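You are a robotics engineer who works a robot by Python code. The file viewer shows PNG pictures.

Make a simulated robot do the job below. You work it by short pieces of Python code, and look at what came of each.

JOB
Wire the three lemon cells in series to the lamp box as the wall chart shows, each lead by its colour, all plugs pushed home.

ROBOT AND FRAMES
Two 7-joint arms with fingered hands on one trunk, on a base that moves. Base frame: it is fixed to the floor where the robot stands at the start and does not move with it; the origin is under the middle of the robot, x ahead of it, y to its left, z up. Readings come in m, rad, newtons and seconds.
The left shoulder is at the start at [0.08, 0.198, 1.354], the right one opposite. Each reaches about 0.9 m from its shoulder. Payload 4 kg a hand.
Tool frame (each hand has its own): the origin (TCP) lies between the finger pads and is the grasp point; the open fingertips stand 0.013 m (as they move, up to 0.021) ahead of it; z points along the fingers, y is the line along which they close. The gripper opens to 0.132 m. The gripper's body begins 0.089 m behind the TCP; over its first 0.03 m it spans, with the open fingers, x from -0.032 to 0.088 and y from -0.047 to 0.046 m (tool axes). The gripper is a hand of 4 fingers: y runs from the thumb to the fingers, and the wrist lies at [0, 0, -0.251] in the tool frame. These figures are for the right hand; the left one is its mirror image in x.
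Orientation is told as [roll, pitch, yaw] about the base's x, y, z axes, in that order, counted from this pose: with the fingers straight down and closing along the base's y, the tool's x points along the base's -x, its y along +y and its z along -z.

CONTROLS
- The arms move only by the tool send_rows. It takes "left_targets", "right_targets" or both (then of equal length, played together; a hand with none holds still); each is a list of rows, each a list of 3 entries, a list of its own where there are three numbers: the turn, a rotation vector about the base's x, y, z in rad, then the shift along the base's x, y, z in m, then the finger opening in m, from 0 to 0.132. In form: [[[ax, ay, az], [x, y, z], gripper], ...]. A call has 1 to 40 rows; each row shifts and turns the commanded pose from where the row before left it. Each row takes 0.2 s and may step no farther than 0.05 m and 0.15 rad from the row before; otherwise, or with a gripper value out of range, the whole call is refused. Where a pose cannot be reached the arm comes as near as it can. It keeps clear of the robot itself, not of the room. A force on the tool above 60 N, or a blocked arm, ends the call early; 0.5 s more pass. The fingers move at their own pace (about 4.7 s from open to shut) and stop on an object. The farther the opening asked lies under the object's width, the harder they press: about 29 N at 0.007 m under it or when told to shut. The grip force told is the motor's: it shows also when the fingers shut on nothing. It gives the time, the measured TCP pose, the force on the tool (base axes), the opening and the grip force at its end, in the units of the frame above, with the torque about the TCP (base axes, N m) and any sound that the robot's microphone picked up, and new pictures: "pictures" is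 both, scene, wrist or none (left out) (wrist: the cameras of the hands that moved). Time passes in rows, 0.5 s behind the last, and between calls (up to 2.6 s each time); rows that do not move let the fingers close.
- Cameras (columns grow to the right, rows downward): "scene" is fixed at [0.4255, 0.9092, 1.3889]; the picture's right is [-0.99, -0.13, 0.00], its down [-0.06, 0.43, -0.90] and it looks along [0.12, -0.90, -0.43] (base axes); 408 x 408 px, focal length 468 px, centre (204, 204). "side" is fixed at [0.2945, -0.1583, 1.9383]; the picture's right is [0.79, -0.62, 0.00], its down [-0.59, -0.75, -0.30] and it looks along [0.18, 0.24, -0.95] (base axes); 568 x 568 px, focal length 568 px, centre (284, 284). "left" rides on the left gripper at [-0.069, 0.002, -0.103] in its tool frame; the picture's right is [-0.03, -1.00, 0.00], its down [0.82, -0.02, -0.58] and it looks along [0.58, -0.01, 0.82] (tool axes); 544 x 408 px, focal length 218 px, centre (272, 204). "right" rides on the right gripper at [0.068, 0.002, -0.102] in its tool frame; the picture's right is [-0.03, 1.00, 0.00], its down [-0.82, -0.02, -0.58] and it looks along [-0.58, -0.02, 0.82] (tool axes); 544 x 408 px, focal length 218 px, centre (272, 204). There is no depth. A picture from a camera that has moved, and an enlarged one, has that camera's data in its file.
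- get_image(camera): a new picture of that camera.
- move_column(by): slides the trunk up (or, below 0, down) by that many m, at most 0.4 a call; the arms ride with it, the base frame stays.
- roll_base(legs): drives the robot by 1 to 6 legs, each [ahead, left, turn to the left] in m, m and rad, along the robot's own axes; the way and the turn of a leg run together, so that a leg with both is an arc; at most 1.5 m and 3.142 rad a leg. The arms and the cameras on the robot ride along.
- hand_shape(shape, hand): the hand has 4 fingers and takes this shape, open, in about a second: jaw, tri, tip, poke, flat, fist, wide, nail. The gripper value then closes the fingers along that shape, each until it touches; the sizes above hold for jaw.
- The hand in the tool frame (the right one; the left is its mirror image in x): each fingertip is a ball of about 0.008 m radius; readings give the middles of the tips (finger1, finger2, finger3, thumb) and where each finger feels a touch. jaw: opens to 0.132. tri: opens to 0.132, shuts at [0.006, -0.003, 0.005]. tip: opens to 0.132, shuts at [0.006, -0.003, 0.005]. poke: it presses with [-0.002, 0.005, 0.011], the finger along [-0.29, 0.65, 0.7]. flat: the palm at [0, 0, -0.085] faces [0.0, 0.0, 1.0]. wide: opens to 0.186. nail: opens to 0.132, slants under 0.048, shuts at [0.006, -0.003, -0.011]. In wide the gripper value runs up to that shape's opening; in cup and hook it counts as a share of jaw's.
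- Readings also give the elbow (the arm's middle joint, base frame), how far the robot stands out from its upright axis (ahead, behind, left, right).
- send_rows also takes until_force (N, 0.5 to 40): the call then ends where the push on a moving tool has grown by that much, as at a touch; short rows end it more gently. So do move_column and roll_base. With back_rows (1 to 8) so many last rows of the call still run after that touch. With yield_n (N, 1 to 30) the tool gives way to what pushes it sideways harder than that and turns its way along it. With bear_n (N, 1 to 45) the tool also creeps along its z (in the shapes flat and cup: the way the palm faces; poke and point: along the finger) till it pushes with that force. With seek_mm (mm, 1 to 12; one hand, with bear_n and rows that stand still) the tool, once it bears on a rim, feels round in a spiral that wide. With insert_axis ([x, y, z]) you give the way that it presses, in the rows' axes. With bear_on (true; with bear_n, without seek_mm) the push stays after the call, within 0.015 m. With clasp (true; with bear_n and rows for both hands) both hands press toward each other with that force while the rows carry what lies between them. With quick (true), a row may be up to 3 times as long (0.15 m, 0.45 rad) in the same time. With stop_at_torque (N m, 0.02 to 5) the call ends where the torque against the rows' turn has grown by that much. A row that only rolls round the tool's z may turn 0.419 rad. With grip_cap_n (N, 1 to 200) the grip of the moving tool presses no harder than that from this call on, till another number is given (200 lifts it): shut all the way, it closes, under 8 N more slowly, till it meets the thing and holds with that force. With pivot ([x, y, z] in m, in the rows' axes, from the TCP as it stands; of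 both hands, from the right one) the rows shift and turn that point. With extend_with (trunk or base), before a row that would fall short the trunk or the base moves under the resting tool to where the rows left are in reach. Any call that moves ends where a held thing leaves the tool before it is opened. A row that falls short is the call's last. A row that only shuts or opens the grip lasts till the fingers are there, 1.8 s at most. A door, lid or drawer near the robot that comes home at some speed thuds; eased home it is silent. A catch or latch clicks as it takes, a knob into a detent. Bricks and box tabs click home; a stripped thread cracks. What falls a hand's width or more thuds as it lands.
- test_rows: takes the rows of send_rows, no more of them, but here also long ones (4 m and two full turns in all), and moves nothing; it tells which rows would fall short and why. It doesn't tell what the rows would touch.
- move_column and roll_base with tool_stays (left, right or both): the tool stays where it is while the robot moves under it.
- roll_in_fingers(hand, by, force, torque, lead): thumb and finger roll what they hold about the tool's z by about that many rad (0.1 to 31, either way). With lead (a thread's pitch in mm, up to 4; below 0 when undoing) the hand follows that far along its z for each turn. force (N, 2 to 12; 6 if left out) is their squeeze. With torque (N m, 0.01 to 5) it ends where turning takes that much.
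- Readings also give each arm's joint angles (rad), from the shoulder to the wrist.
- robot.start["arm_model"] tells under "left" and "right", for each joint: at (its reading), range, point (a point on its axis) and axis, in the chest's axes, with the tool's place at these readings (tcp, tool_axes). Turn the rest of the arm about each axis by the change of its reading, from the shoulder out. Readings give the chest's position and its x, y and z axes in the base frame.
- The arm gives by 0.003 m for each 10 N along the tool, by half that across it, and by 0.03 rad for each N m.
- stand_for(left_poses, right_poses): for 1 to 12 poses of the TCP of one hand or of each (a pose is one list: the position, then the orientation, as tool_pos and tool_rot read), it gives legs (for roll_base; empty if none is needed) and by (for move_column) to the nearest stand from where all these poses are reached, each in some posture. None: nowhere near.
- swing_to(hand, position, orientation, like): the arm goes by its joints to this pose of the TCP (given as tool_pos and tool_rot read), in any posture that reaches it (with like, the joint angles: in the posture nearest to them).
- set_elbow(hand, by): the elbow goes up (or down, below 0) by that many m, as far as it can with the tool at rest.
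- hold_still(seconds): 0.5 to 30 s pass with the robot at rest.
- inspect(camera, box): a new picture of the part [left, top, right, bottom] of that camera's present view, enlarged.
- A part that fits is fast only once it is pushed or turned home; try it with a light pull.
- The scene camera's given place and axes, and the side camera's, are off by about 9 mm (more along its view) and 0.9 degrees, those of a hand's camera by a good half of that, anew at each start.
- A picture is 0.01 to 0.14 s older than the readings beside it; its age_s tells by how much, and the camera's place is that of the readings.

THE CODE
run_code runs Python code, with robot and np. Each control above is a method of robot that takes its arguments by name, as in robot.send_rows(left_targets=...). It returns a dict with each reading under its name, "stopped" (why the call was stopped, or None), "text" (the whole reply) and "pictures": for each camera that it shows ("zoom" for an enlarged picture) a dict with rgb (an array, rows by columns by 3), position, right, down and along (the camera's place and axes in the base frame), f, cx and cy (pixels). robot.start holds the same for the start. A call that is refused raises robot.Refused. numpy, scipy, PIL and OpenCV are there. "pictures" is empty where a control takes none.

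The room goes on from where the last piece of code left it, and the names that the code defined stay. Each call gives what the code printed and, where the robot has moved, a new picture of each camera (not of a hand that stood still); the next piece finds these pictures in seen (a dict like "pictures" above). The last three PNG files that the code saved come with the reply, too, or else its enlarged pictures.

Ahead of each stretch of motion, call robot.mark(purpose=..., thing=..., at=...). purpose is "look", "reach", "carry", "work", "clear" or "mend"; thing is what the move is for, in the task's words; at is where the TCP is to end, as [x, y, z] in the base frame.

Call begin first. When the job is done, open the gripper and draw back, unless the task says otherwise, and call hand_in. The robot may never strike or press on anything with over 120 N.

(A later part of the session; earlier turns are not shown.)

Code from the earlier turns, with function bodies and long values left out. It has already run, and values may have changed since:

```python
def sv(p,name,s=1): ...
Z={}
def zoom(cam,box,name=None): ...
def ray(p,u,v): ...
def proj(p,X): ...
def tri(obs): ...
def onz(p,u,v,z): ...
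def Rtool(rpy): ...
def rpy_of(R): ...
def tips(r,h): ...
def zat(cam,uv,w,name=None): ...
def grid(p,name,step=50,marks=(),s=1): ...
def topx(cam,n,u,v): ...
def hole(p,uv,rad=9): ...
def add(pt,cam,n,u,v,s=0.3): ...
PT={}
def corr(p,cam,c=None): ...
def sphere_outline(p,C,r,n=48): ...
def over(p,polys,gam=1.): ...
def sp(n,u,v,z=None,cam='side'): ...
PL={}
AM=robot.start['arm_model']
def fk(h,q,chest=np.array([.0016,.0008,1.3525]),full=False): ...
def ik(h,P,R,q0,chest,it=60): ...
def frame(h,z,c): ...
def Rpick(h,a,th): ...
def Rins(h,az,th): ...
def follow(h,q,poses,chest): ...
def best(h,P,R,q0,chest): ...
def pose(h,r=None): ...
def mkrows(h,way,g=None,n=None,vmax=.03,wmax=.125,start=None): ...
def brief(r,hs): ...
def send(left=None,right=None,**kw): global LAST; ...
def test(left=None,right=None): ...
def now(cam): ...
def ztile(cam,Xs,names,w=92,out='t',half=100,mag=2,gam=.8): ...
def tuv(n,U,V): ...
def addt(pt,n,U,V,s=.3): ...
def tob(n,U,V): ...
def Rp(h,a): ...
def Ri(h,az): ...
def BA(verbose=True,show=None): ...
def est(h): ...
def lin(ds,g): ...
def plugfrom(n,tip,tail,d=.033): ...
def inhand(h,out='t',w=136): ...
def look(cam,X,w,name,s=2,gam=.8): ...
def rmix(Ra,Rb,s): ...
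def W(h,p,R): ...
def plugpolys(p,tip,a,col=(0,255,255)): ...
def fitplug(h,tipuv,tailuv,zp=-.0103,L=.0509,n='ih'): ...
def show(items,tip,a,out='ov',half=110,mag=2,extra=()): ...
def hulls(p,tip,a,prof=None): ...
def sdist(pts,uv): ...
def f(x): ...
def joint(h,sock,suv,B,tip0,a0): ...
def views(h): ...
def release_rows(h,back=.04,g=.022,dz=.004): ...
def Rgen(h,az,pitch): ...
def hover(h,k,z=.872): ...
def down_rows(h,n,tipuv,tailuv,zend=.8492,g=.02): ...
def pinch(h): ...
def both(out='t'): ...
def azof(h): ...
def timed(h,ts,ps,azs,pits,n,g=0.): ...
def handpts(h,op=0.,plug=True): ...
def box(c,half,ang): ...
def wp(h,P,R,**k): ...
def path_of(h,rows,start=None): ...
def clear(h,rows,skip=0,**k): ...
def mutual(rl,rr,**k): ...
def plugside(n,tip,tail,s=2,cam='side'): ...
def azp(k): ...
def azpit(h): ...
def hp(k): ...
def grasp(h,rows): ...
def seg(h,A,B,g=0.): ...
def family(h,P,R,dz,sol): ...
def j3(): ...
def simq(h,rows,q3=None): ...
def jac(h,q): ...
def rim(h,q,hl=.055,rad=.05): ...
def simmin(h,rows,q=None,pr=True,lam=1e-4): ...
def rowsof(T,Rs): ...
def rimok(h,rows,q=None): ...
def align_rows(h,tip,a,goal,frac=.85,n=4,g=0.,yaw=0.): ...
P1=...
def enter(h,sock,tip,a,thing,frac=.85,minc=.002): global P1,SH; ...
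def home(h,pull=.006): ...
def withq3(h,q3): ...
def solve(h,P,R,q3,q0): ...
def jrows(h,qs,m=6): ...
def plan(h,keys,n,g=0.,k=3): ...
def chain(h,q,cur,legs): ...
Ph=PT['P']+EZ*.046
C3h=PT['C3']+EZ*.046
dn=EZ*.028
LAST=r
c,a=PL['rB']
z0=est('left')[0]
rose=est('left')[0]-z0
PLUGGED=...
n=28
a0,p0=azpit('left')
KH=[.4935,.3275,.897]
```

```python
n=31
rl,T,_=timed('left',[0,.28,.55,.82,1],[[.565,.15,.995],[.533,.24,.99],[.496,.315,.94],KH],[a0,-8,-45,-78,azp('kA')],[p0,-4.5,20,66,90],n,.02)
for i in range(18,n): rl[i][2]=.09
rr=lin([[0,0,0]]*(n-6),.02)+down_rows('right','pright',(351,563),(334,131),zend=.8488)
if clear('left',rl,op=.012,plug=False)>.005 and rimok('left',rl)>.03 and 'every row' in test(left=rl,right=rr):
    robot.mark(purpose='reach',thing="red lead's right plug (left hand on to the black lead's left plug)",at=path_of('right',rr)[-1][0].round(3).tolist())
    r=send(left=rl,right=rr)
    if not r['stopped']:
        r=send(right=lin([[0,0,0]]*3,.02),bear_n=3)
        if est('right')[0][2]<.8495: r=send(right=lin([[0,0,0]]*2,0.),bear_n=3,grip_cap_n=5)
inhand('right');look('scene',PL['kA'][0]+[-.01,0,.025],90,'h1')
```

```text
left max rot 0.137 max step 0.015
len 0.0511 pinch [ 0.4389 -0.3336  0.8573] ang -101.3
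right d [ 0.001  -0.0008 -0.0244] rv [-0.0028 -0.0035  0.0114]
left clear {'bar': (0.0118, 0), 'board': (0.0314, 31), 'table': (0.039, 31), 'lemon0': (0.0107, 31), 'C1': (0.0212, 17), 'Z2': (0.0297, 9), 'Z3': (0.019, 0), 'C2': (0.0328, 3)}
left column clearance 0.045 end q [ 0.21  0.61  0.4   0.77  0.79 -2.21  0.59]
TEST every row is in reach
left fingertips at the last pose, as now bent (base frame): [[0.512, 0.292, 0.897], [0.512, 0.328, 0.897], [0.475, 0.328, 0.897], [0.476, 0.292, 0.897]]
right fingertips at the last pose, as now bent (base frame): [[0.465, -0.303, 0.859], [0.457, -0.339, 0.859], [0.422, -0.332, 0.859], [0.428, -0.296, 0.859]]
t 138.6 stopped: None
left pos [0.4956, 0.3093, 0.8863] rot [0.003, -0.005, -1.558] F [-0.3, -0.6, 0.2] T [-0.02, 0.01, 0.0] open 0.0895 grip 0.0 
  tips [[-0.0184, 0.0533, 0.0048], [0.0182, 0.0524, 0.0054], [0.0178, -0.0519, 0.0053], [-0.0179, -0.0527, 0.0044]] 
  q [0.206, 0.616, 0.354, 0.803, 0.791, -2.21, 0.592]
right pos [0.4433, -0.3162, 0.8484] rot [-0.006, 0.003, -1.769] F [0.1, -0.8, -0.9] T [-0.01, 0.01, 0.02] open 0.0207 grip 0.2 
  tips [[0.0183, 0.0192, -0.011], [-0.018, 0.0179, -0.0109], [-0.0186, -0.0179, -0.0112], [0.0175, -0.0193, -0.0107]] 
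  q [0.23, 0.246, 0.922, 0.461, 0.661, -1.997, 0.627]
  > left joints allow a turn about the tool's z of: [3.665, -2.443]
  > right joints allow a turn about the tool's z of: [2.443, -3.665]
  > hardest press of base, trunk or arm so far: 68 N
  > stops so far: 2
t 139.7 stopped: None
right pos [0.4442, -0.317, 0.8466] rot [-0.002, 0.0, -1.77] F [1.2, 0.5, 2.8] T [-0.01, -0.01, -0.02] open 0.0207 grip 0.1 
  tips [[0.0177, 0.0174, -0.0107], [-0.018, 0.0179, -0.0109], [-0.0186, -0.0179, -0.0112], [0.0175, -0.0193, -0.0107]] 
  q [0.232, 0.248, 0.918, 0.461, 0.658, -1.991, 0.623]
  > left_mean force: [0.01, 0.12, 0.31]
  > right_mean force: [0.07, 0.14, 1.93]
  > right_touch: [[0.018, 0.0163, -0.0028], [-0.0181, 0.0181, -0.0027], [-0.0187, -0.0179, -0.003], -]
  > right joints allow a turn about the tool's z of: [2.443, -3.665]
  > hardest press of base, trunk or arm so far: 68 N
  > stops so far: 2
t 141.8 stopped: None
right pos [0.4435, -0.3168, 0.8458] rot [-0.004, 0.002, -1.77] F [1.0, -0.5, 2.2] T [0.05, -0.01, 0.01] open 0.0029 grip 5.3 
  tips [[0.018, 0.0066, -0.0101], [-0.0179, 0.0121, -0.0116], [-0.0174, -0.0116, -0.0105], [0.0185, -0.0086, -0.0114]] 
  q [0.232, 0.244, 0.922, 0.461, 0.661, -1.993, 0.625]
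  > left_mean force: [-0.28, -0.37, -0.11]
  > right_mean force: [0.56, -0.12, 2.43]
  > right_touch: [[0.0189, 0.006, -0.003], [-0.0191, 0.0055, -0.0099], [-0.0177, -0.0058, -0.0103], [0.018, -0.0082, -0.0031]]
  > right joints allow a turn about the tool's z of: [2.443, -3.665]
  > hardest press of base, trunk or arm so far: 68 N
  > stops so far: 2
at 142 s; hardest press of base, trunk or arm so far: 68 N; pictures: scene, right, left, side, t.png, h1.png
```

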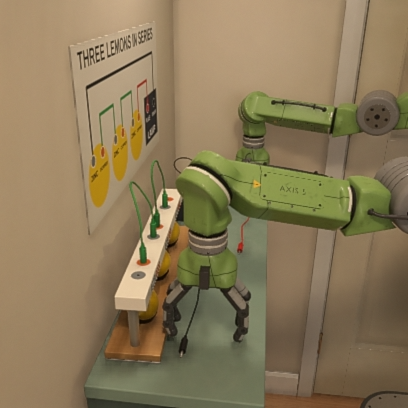

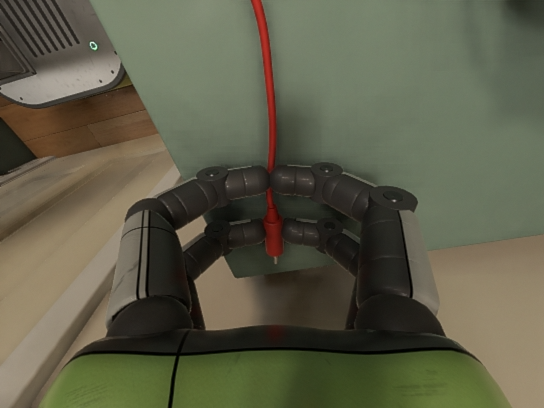

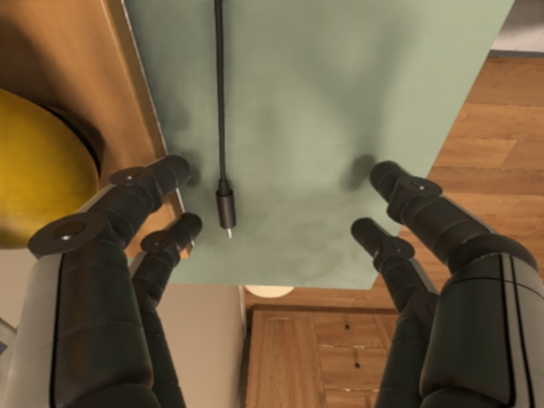

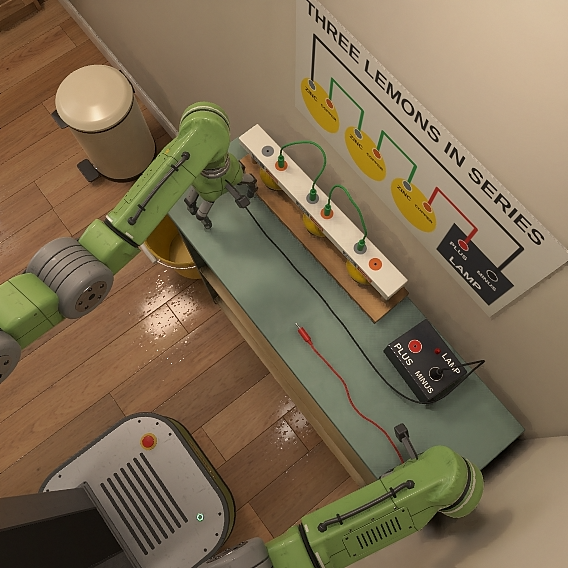

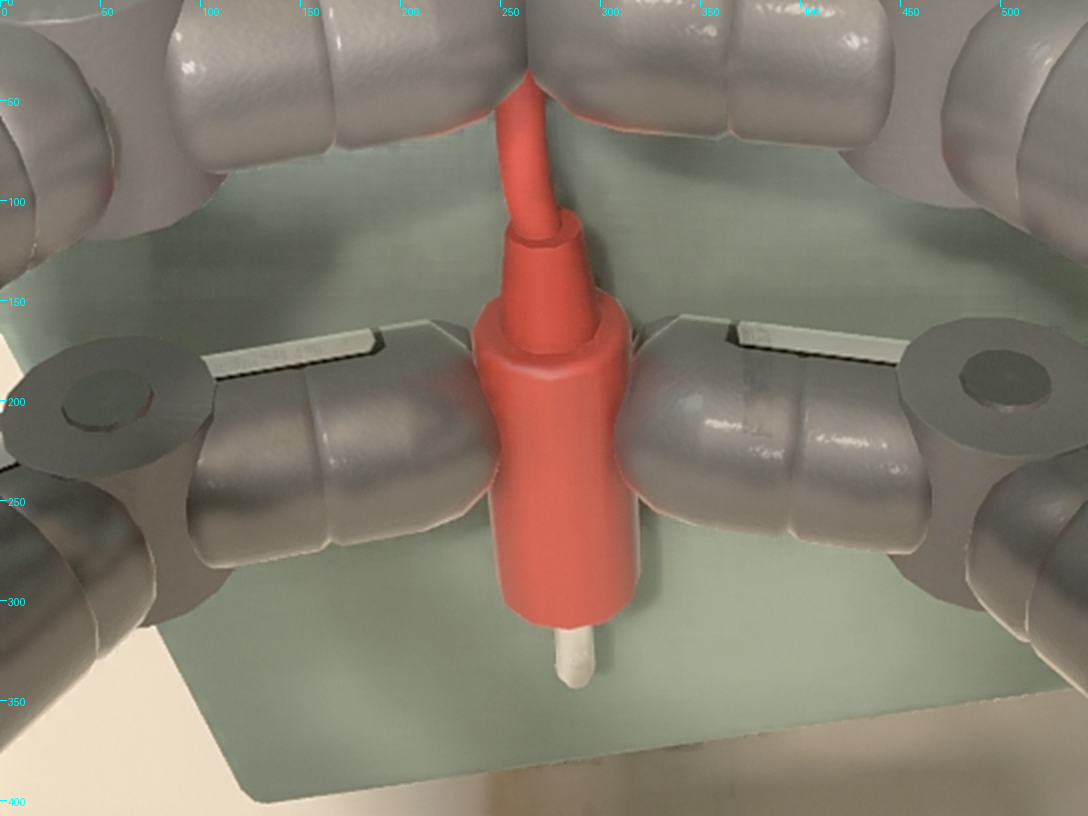

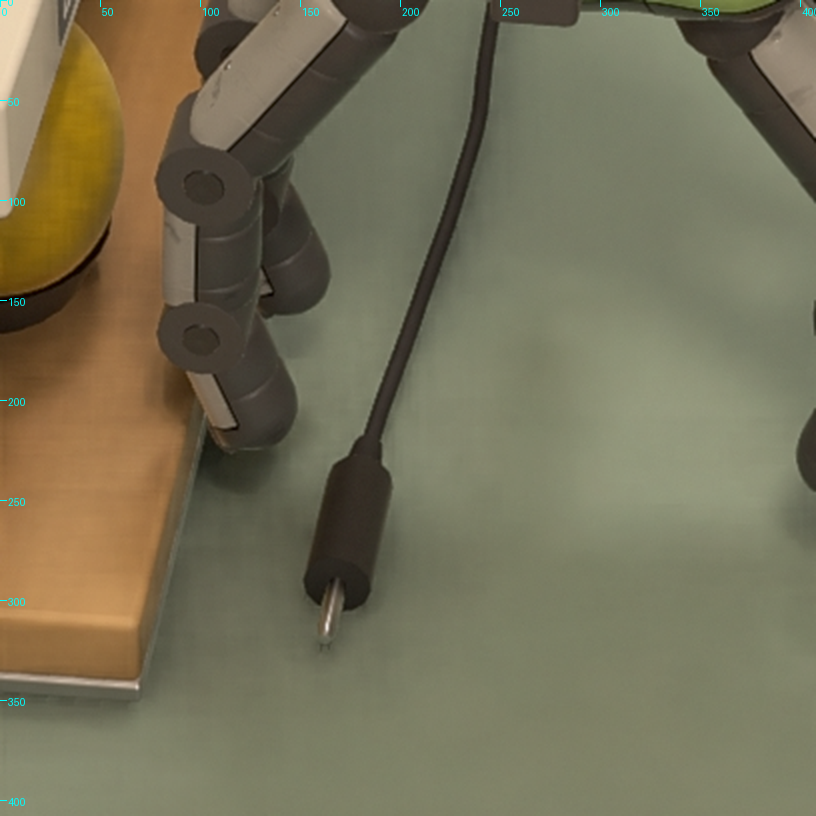

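```python
def margin(h,rows):
    o=simmin(h,rows,None,0);rg=np.array(AM[h]['range']);m=np.minimum(o[:,:7]-rg[:,0],rg[:,1]-o[:,:7]).min(0);print('  margin %.2f j%d'%(m.min(),m.argmin()+1),'max joint step %.2f'%np.abs(np.diff(o[:,:7],axis=0)).max());return m.min()
n=28;ar=azof('right');cand={}
for p3,p4 in[(12,2),(8,0),(5,-2),(15,5)]:
    rr,T2,_=timed('right',[0,.12,.4,.62,.8,1],[[.443,-.326,.89],[.49,-.24,.965],[.53,-.16,.972],[.565,-.145,.965],Ph],[ar,ar-2,50,22,0,-18],[90,86,42,p3,p4,-2],n)
    print(p3,p4);clear('right',rr,3);rimok('right',rr);margin('right',rr);cand[p3]=rr
```

```text
right max rot 0.150 max step 0.022
12 2
right clear {'bar': (0.0313, 28), 'lamp': (0.0135, 28), 'table': (0.0201, 3), 'wallR': (-0.0239, 10), 'M': (0.0153, 28)}
right column clearance 0.013 end q [-0.29 -0.03  0.98  0.38  0.98  0.78  0.25]
  margin 0.33 j4 max joint step 0.21
right max rot 0.151 max step 0.022
8 0
right clear {'bar': (0.0313, 28), 'lamp': (0.0135, 28), 'table': (0.0201, 3), 'wallR': (-0.0228, 10), 'M': (0.0153, 28)}
right column clearance 0.017 end q [-0.29  0.03  0.68  0.74  1.15  0.73  0.07]
  margin 0.33 j4 max joint step 0.22
right max rot 0.161 max step 0.022
5 -2
right clear {'bar': (0.0313, 28), 'lamp': (0.0135, 28), 'table': (0.0201, 3), 'wallR': (-0.0221, 10), 'M': (0.0153, 28)}
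right column clearance 0.021 end q [-0.29  0.18  0.26  1.1   1.29  0.71 -0.09]
  margin 0.33 j4 max joint step 0.22
right max rot 0.151 max step 0.022
15 5
right clear {'bar': (0.0313, 28), 'lamp': (0.0135, 28), 'table': (0.0201, 3), 'wallR': (-0.0247, 10), 'M': (0.0153, 28)}
right column clearance 0.011 end q [-0.29  0.01  1.19 -0.01  0.81  0.85  0.43]
  margin -0.05 j4 max joint step 0.29
at 142 s; hardest press of base, trunk or arm so far: 68 N; pictures: none, as the robot has not moved
```

```python
n=31;cand={}
for i,(v2,v3,v4) in enumerate([([.485,-.215,.965,52,58],[.535,-.125,.975,26,16],[.57,-.13,.966,4,-2]),([.49,-.215,.965,48,58],[.545,-.125,.975,22,14],[.575,-.13,.966,2,-3]),([.49,-.21,.965,48,56],[.545,-.12,.975,22,10],[.575,-.128,.966,2,-3])]):
    V=np.array([[.443,-.326,.89,ar-2,87],v2,v3,v4,[*Ph,-18,-2]])
    rr,T2,_=timed('right',[0,.11,.38,.66,.83,1],V[:,:3],[ar,*V[:,3]],[90,*V[:,4]],n)
    clear('right',rr,3);rimok('right',rr);margin('right',rr);cand[i]=rr
```

```text
right max rot 0.114 max step 0.023
right clear {'bar': (0.0313, 31), 'lamp': (0.0135, 31), 'table': (0.0198, 3), 'wallR': (0.0276, 6), 'M': (0.0153, 31)}
right column clearance 0.022 end q [-0.29  0.06  0.57  0.85  1.19  0.73  0.02]
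  margin 0.34 j4 max joint step 0.21
right max rot 0.117 max step 0.023
right clear {'bar': (0.0313, 31), 'lamp': (0.0135, 31), 'table': (0.0198, 3), 'wallR': (0.0277, 5), 'M': (0.0153, 31)}
right column clearance 0.025 end q [-0.29  0.05  0.62  0.81  1.18  0.73  0.04]
  margin 0.34 j4 max joint step 0.21
right max rot 0.125 max step 0.024
right clear {'bar': (0.0313, 31), 'lamp': (0.0135, 31), 'table': (0.0198, 3), 'wallR': (0.0275, 6), 'M': (0.0153, 31)}
right column clearance 0.025 end q [-0.29  0.1   0.47  0.93  1.23  0.72 -0.02]
  margin 0.34 j4 max joint step 0.20
at 142 s; hardest press of base, trunk or arm so far: 68 N; pictures: none, as the robot has not moved
```

```python
rr=cand[2]
if 'every row' in test(right=rr):
    robot.mark(purpose='carry',thing="red plug to the lamp box's PLUS socket",at=T2[-1].round(3).tolist())
    r=send(right=rr);views('right')
```

```text
TEST every row is in reach
right fingertips at the last pose, as now bent (base frame): [[0.587, -0.153, 0.993], [0.586, -0.159, 0.957], [0.593, -0.137, 0.957], [0.591, -0.14, 0.993]]
t 149.3 stopped: None
right pos [0.6008, -0.1508, 0.9767] rot [3.069, 1.542, -0.39] F [-0.7, -0.4, -0.5] T [0.01, -0.01, 0.05] open 0.0024 grip 5.7 
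  tips [[0.0181, 0.0058, -0.0107], [-0.0179, 0.0121, -0.0116], [-0.0174, -0.0116, -0.0105], [0.0185, -0.0086, -0.0114]] 
  q [-0.288, 0.101, 0.443, 0.97, 1.25, 0.705, -0.037]
  > right_touch: [-, [-0.0196, 0.0064, -0.0093], [-0.018, -0.0063, -0.0102], -]
  > right joints allow a turn about the tool's z of: [3.142, -3.316]
  > hardest press of base, trunk or arm so far: 68 N
  > stops so far: 2
at 153 s; hardest press of base, trunk or arm so far: 68 N; pictures: scene, right, side, t.png, h1.png, h2.png
```

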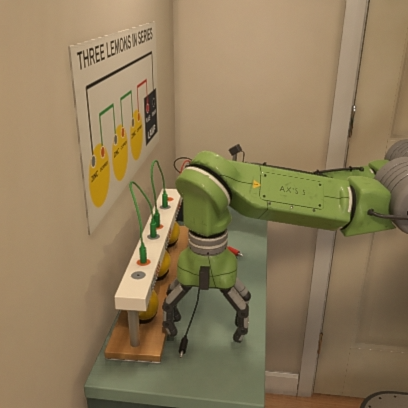

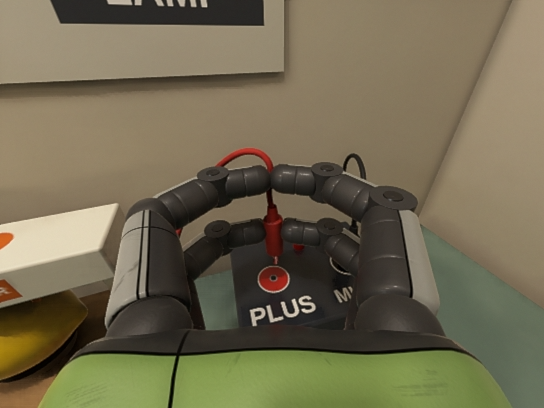

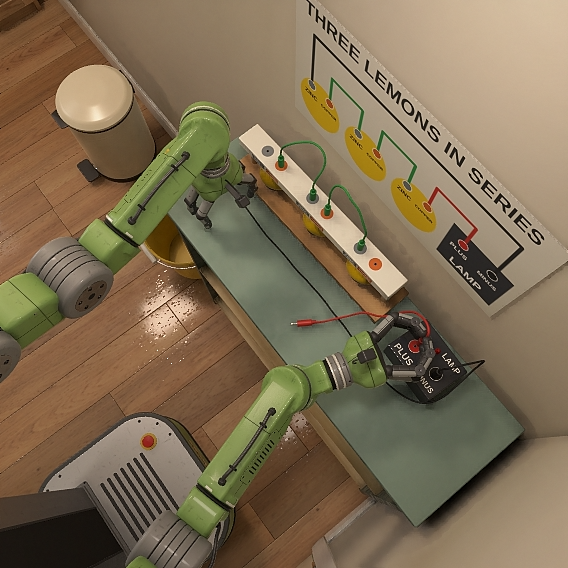

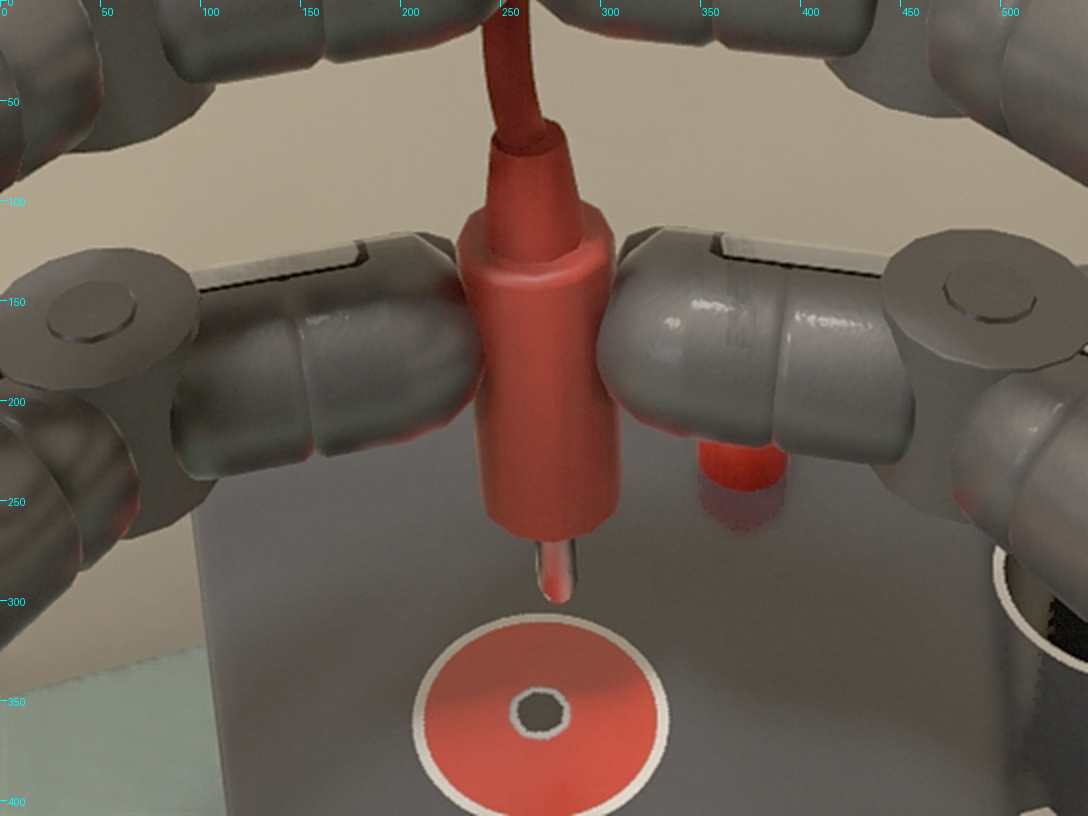

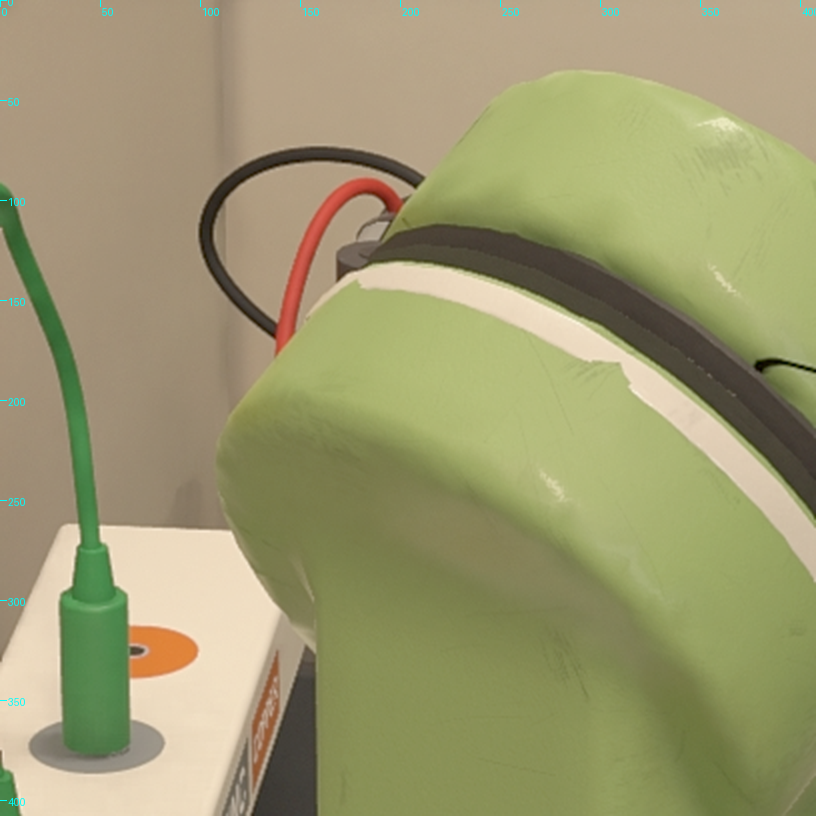

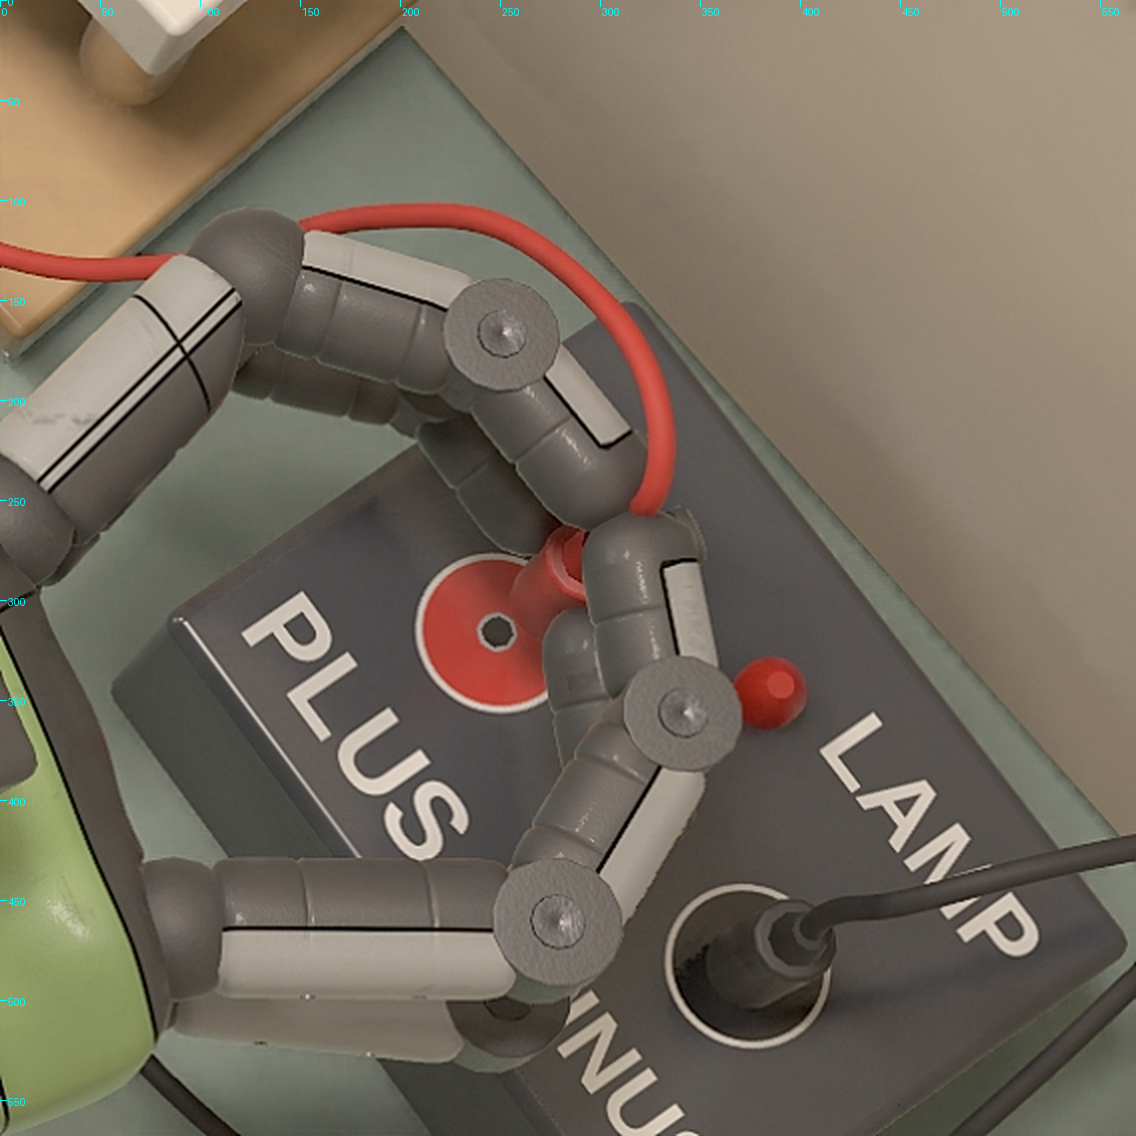

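```python
tip,a=fitplug('right',(279,299.5),(263.5,68),L=.0504,zp=-.0098)
B=[('ih',0,558,604),('ih',0,536,560),('ih',0,577,560),('ih',1,458,250),('ih',1,615,245),('ih',1,483,495),('ih',1,621,485),('ih',1,552,541),('ih',1,472,215),('ih',1,600,209),('ih',2,491,140),('ih',2,564,133),('ih',2,552,119),('ih',2,486,210),('ih',2,578,205),
('h2',1,511,595),('h2',1,530,558),('h2',1,530,633),('h2',1,560,526)]
tip,a=joint('right','P',(540,712.5),B,tip,a)
enter('right','P',tip,a,"red plug into the PLUS socket",(.8,.7))
```

```text
tool tip [-0.0508  0.0014 -0.0108] tail [-0.0005 -0.0001 -0.0093] axis [-0.9991  0.0301 -0.0297] | world tip [ 0.5906 -0.1481  0.9244] axis [-0.011  -0.0303 -0.9995]
res [ 0.5  1.1  1.1 -0.6  0.9 -1.  -0.7 -0.  -0.1  1.1 -0.3 -0.5 -0.6  0.6 -0.3 -0.5  1.3 -0.9  0.5  1.   0.1  0.8 -0.9  0.9  0.3]
to socket [-0.0011  0.0023 -0.0141] +- [0.0003 0.0001 0.0004] axis [-0.0049 -0.0328 -0.9994] +- [0.0077 0.0029] off [ 0.001  -0.0011  0.0011] tool tip [-0.0508  0.0015 -0.0103] axis [-0.9993  0.0306 -0.0231]
residual tilt [-0.0005 -0.0067 -1.    ]
right clear {'bar': (0.0307, 4), 'lamp': (0.0062, 5), 'table': (0.0381, 5), 'M': (0.0153, 0)}
right column clearance 0.084 end q [-0.29  0.16  0.35  0.93  1.14  0.73  0.11]
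TEST every row is in reach
right fingertips at the last pose, as now bent (base frame): [[0.586, -0.153, 0.964], [0.585, -0.158, 0.928], [0.592, -0.135, 0.929], [0.59, -0.139, 0.965]]
t 161.1 stopped: None
right pos [0.5983, -0.1512, 0.9566] rot [-2.64, 1.535, 0.188] F [0.2, 0.0, 2.5] T [0.04, 0.01, 0.01] open 0.0028 grip 4.9 
  tips [[0.0181, 0.0058, -0.0107], [-0.0179, 0.0121, -0.0116], [-0.0174, -0.0116, -0.0105], [0.0185, -0.0086, -0.0114]] 
  q [-0.291, 0.141, 0.374, 0.942, 1.168, 0.723, 0.073]
  > right_touch: [-, [-0.0187, 0.0056, -0.0108], [-0.0181, -0.0061, -0.0105], -]
  > right joints allow a turn about the tool's z of: [2.967, -3.491]
  > hardest press of base, trunk or arm so far: 68 N
  > stops so far: 2
sunk [-0.0012 -0.0006 -0.0085]
at 161 s; hardest press of base, trunk or arm so far: 68 N; pictures: scene, right, side, t.png
```

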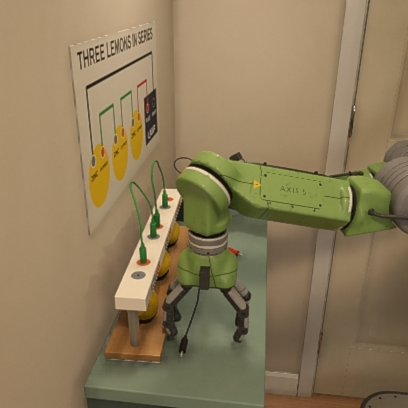

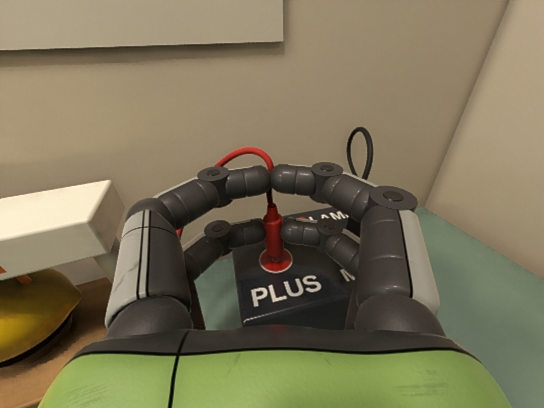

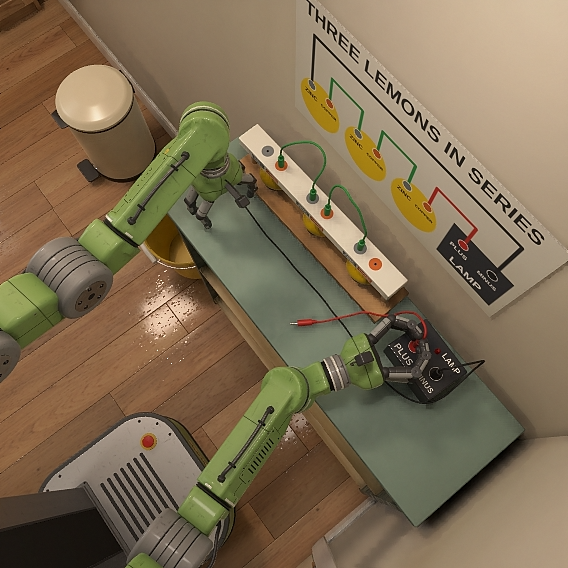

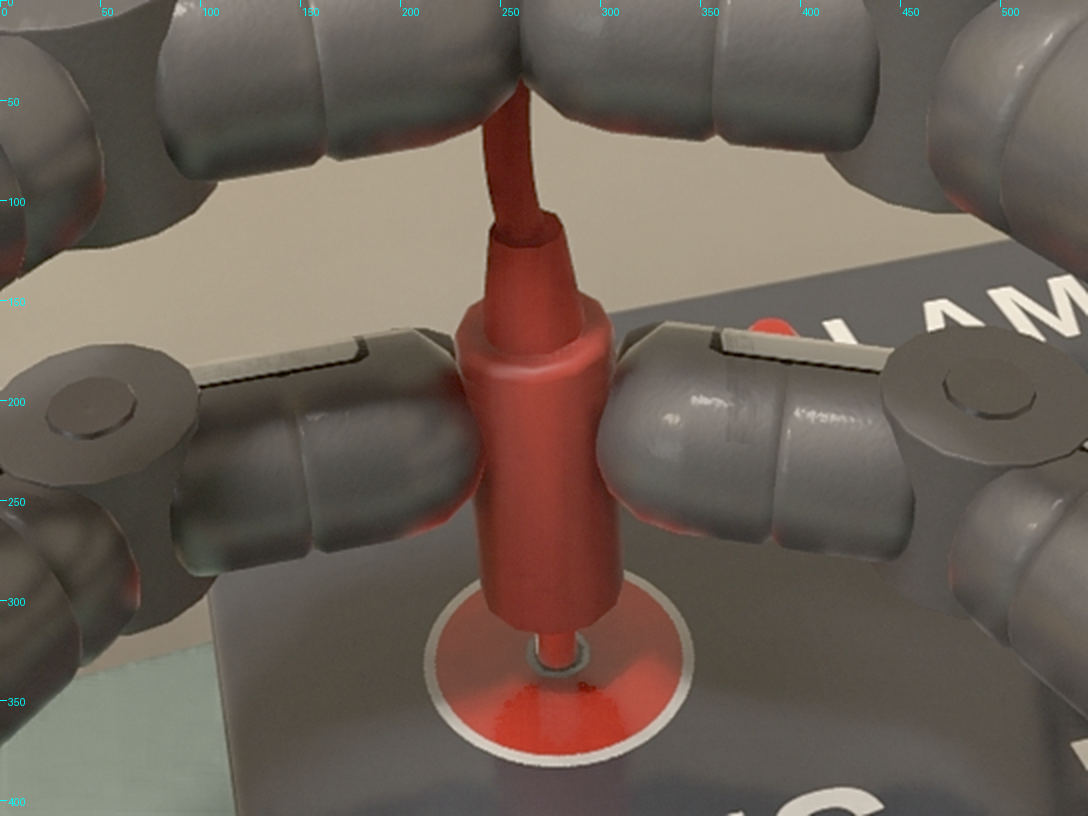

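```python
def home(h,depth=.0135):
    r=send(**{h:lin([[0,0,0]]+[SH/9+[0,0,-depth/9]]*9,0.)},until_force=12,grip_cap_n=14)
    z0=est(h)[0];print('sunk',z0-P1)
    if 'snap' in r['text'] and not r['stopped']:
        pull=(z0-P1)[2]+.009+depth+.0024
        r=send(**{h:lin([[0,0,pull/3]]*3+[[0,0,0]]*3,0.)});print('pull',pull,'rose',est(h)[0]-z0)
    inhand(h)
home('right')
```

```text
t 163.5 stopped: None
right pos [0.6001, -0.1499, 0.947] rot [-2.606, 1.532, 0.219] F [-0.8, -0.5, 9.7] T [0.05, 0.12, 0.02] open 0.0018 grip 14.3 
  tips [[0.0181, 0.0053, -0.0108], [-0.0174, 0.0104, -0.0118], [-0.017, -0.0107, -0.0119], [0.0181, -0.0071, -0.0116]] 
  q [-0.29, 0.173, 0.333, 0.918, 1.117, 0.731, 0.131]
  > right_touch: [-, [-0.0189, 0.0057, -0.0111], [-0.0175, -0.0062, -0.0116], -]
  > right joints allow a turn about the tool's z of: [2.793, -3.491]
  > heard: snap
  > hardest press of base, trunk or arm so far: 68 N
  > stops so far: 2
sunk [ 0.0002 -0.0001 -0.0187]
t 164.7 stopped: None
right pos [0.5995, -0.1499, 0.9476] rot [-2.642, 1.538, 0.183] F [2.1, -0.9, -1.0] T [-0.01, -0.02, 0.01] open 0.0018 grip 13.9 
  tips [[0.0181, 0.0053, -0.0108], [-0.0174, 0.0104, -0.0118], [-0.017, -0.0107, -0.0119], [0.0181, -0.0071, -0.0116]] 
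  q [-0.293, 0.155, 0.349, 0.93, 1.134, 0.73, 0.108]
  > left_mean force: [-0.13, -0.1, -0.06]
  > right_mean force: [1.61, -0.59, -0.91]
  > right_touch: [-, [-0.0186, 0.0062, -0.0109], [-0.0183, -0.0061, -0.0112], -]
  > right joints allow a turn about the tool's z of: [2.967, -3.491]
  > hardest press of base, trunk or arm so far: 68 N
  > stops so far: 2
pull 0.006197708788442689 rose [-0.0008  0.      0.0012]
at 165 s; hardest press of base, trunk or arm so far: 68 N; pictures: scene, right, side, t.png
```

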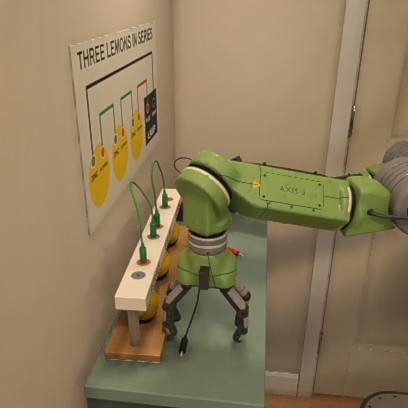

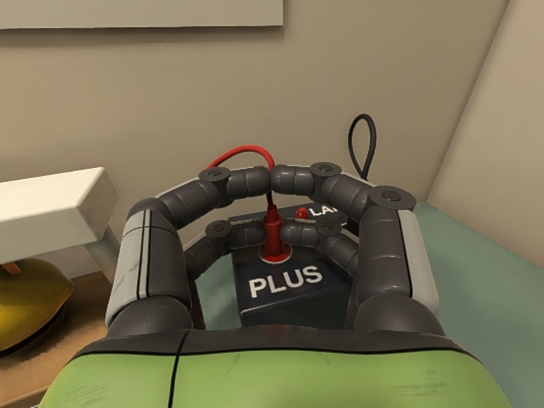

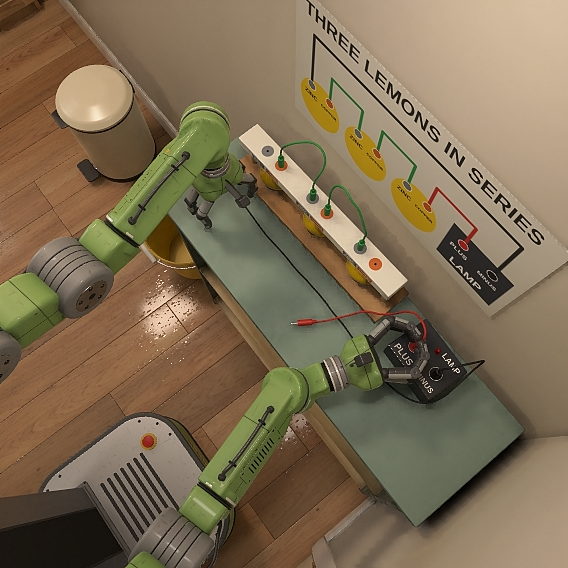

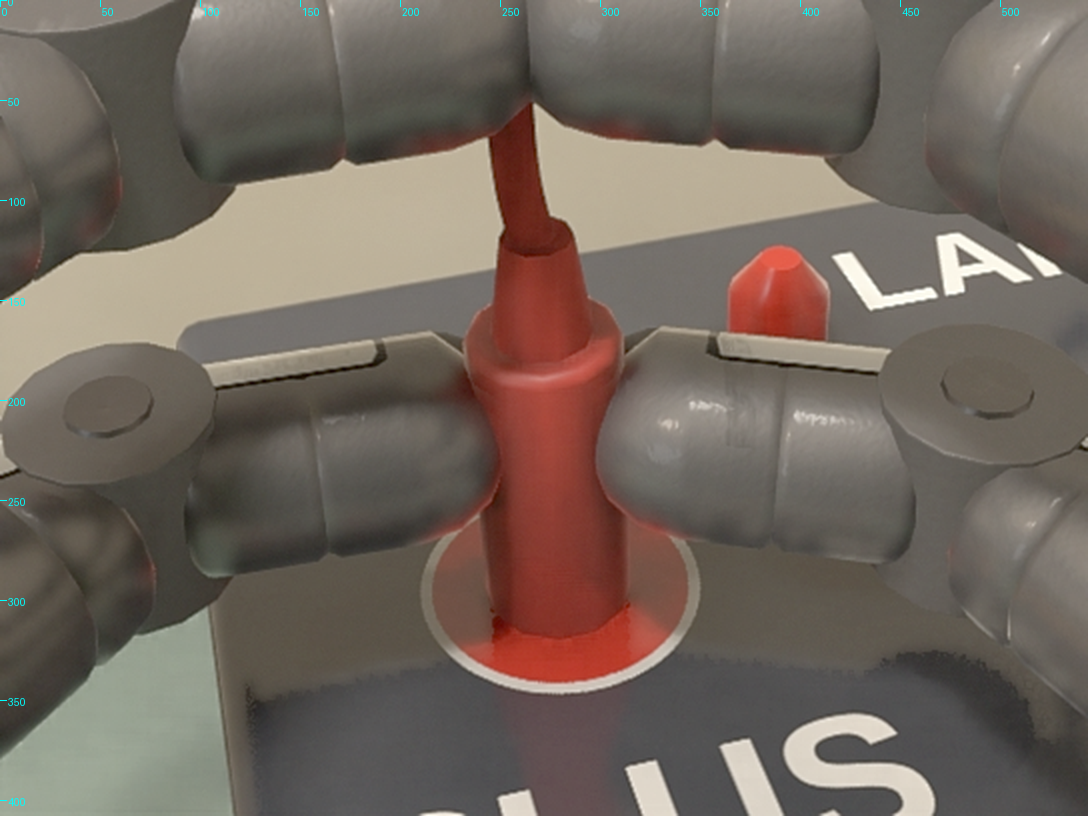

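```python
rows,Pe=release_rows('right',g=.02,dz=.012);clear('right',rows,op=.006,plug=False)
if rimok('right',rows)>.025:
    robot.mark(purpose='clear',thing="red plug in the PLUS socket",at=Pe.round(3).tolist())
    r=send(right=rows);PLUGGED+=['P']
look('side',np.array([.53,-.06,.87]),170,'h1');look('side',np.array([.475,.005,.857]),94,'h2')
```

```text
right clear {'bar': (0.0278, 5), 'lamp': (0.0053, 2), 'table': (0.0362, 2), 'M': (0.013, 5)}
right column clearance 0.068 end q [-0.35 -0.01  0.45  1.06  1.23  0.78 -0.03]
t 167.7 stopped: None
right pos [0.5599, -0.1384, 0.9602] rot [-2.617, 1.537, 0.211] F [0.9, 0.5, 0.2] T [-0.02, 0.01, -0.01] open 0.0201 grip 0.1 
  tips [[0.0183, 0.018, -0.0119], [-0.0181, 0.0175, -0.0105], [-0.0185, -0.0181, -0.0112], [0.0177, -0.0188, -0.0106]] 
  q [-0.347, -0.017, 0.459, 1.059, 1.232, 0.777, -0.035]
  > right joints allow a turn about the tool's z of: [3.142, -3.316]
  > hardest press of base, trunk or arm so far: 68 N
  > stops so far: 2
at 168 s; hardest press of base, trunk or arm so far: 68 N; pictures: scene, right, side, h1.png, h2.png
```

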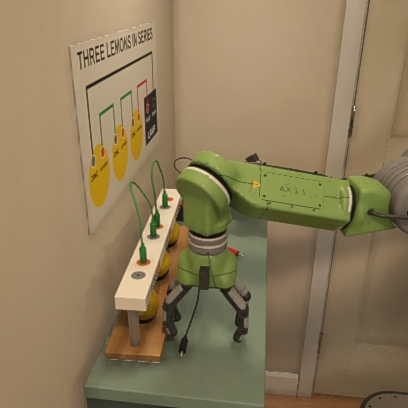

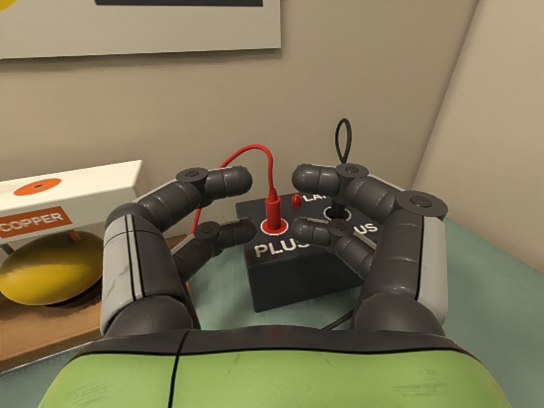

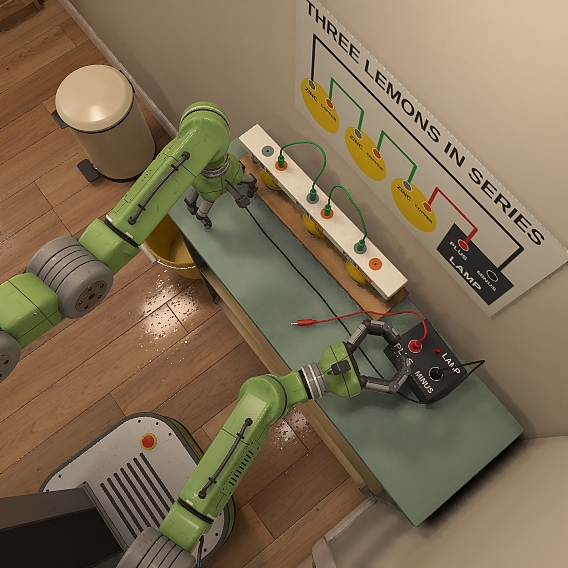

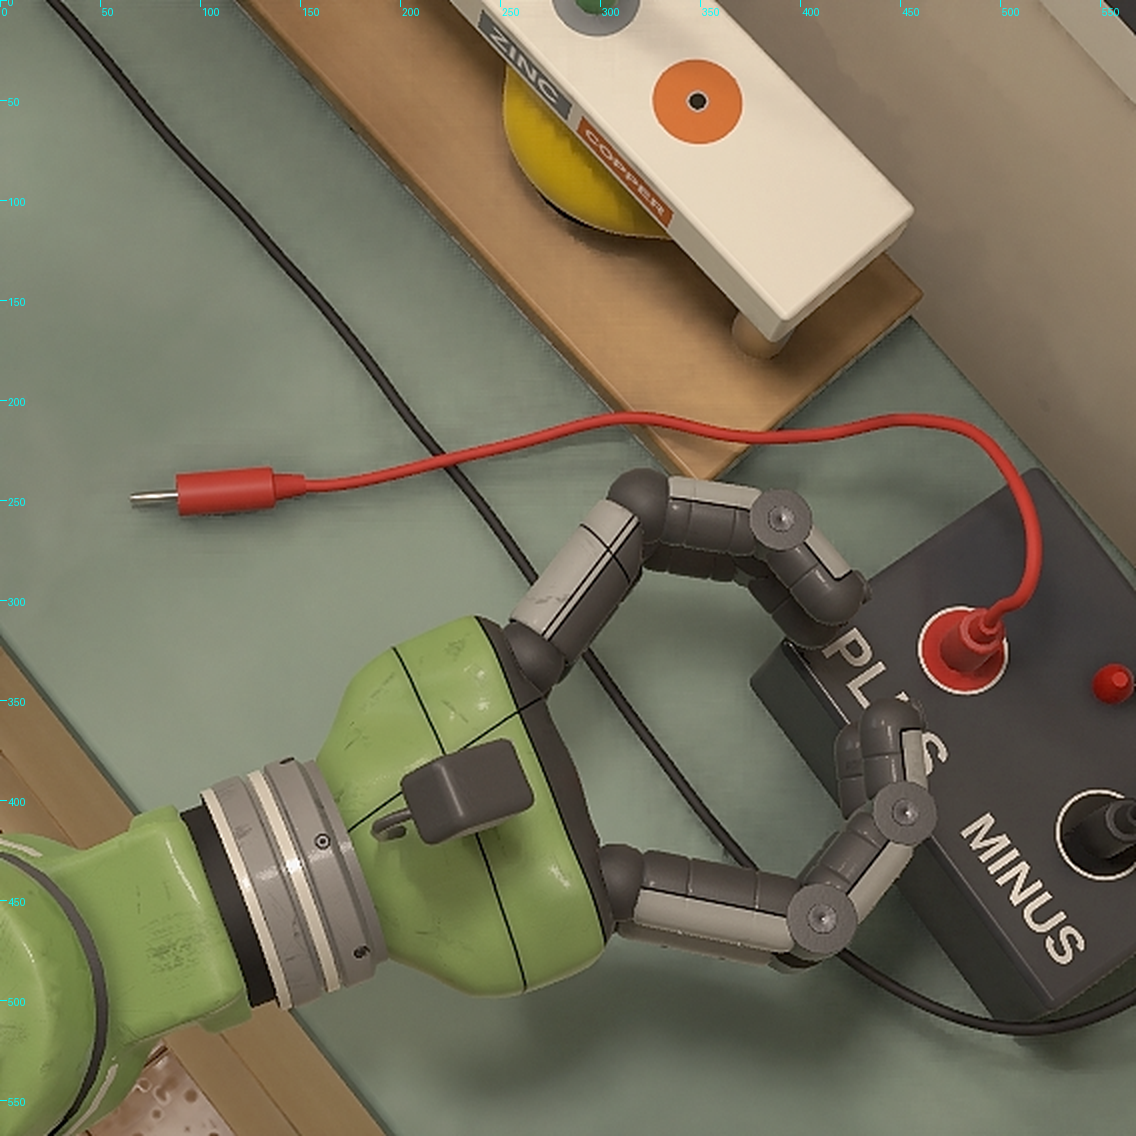

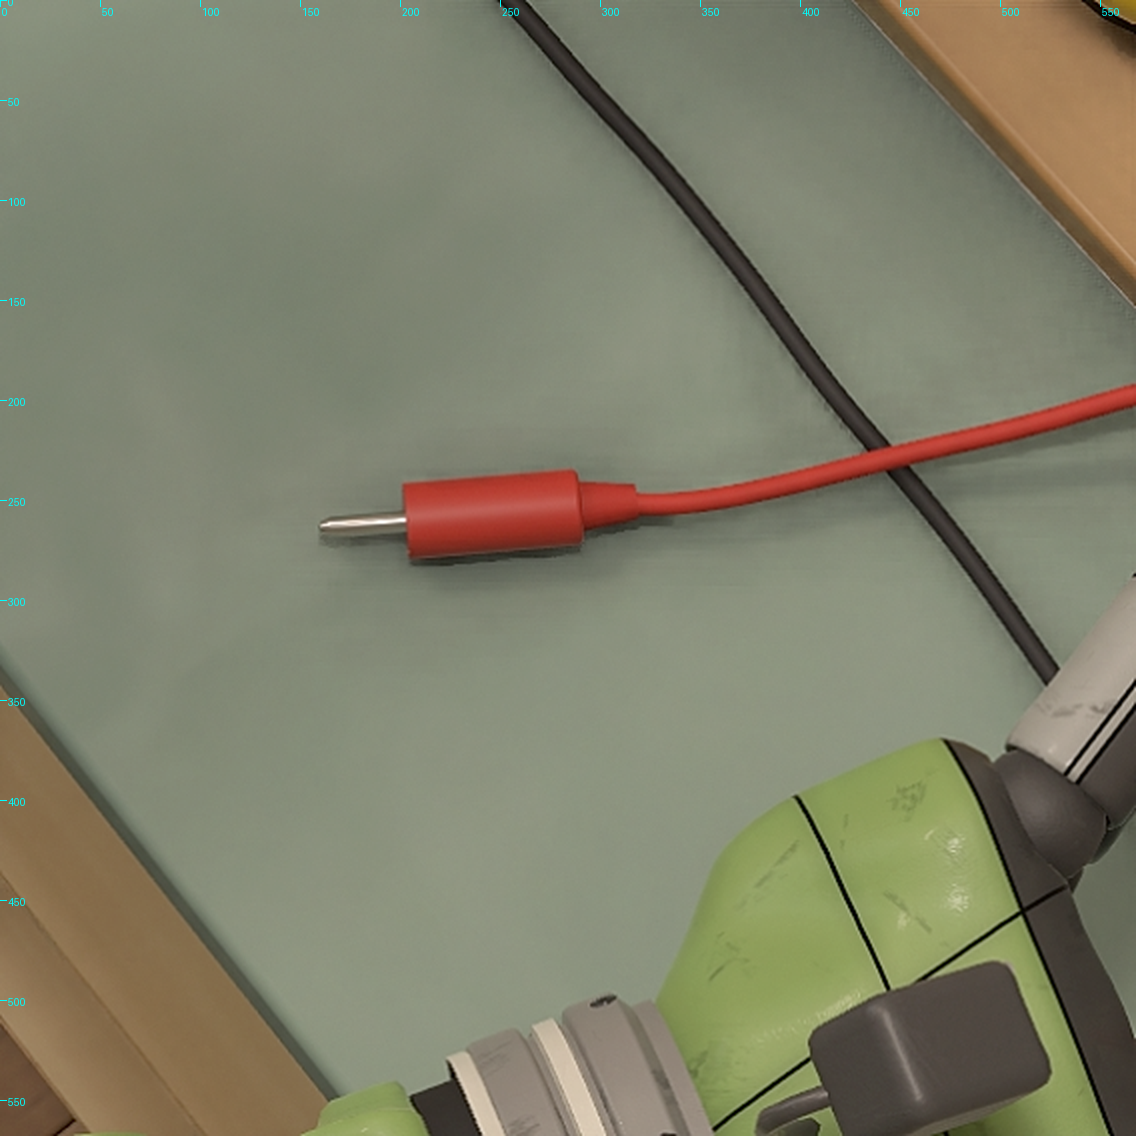

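```python
PL['rA']=plugside('h2',(320,528),(637,502));az=azp('rA');print(az)
cur=[*pinch('right'),*azpit('right')]
for k1 in([.35,.515,-.075,.965,-30,18],[.35,.515,-.075,.965,-36,14]):
  for k2,k3 in(([.45,.52,.005,.98,-26,38],[.72,.565,-.003,1.015,-4,2]),([.45,.52,.005,.98,-26,34],[.72,.565,-.003,1.015,-4,-2])):
    chain('right',LAST['right_joint angles'],cur,[('rA',[k1,[.75,.478,.003,.93,-36,68],[1,*PL['rA'][0],az,90]]),
    ('C3',[[.12,.472,.02,.89,az,88],k2,k3,[1,*C3h,27,-2]]),('in',[[1,*(C3h-dn),27,-3]]),('out',[[1,.582,-.013,.992,27,-3]])]);print()
```

```text
len 0.0509 pinch [0.4751 0.0172 0.8573] ang 146.5
-33.45679503391751
   right rA col 0.067@2 margin 0.30 j5 minq2 -0.04 [-0.36  0.76  0.35  0.4   2.56  1.84 -1.19]
   right C3 col 0.067@18 margin 0.30 j5 minq2 -0.02 [-0.2   0.05  0.98  0.44  2.11 -0.35 -0.35]
   right in col 0.078@0 margin 0.41 j4 minq2 0.05 [-0.2   0.12  0.77  0.55  2.26 -0.38 -0.49]
   right out col 0.056@20 margin 0.52 j4 minq2 -0.12 [-0.17 -0.12  0.98  0.59  2.16 -0.39 -0.38]

   right rA col 0.067@2 margin 0.30 j5 minq2 -0.04 [-0.36  0.76  0.35  0.4   2.56  1.84 -1.19]
   right C3 col 0.070@17 margin 0.30 j5 minq2 -0.00 [-0.2   0.06  0.87  0.58  1.95 -0.33 -0.2 ]
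   right in col 0.081@0 margin 0.55 j4 minq2 0.06 [-0.2   0.15  0.64  0.7   2.13 -0.35 -0.37]
   right out col 0.060@20 margin 0.66 j4 minq2 -0.08 [-0.17 -0.08  0.85  0.75  2.02 -0.37 -0.24]

   right rA col 0.068@0 margin 0.31 j5 minq2 -0.02 [-0.36  0.77  0.32  0.44  2.55  1.85 -1.2 ]
   right C3 col 0.067@18 margin 0.31 j5 minq2 -0.03 [-0.2   0.04  1.02  0.39  2.16 -0.36 -0.4 ]
   right in col 0.078@0 margin 0.36 j4 minq2 0.04 [-0.2   0.11  0.81  0.5   2.31 -0.39 -0.53]
   right out col 0.054@20 margin 0.46 j4 minq2 -0.12 [-0.17 -0.12  1.03  0.53  2.21 -0.4  -0.43]

   right rA col 0.068@0 margin 0.31 j5 minq2 -0.02 [-0.36  0.77  0.32  0.44  2.55  1.85 -1.2 ]
   right C3 col 0.069@18 margin 0.31 j5 minq2 -0.01 [-0.2   0.06  0.91  0.54  2.   -0.33 -0.25]
   right in col 0.080@0 margin 0.50 j4 minq2 0.06 [-0.2   0.14  0.68  0.65  2.17 -0.36 -0.41]
   right out col 0.059@20 margin 0.62 j4 minq2 -0.09 [-0.17 -0.09  0.89  0.7   2.06 -0.37 -0.29]
at 168 s; hardest press of base, trunk or arm so far: 68 N; pictures: none, as the robot has not moved
```

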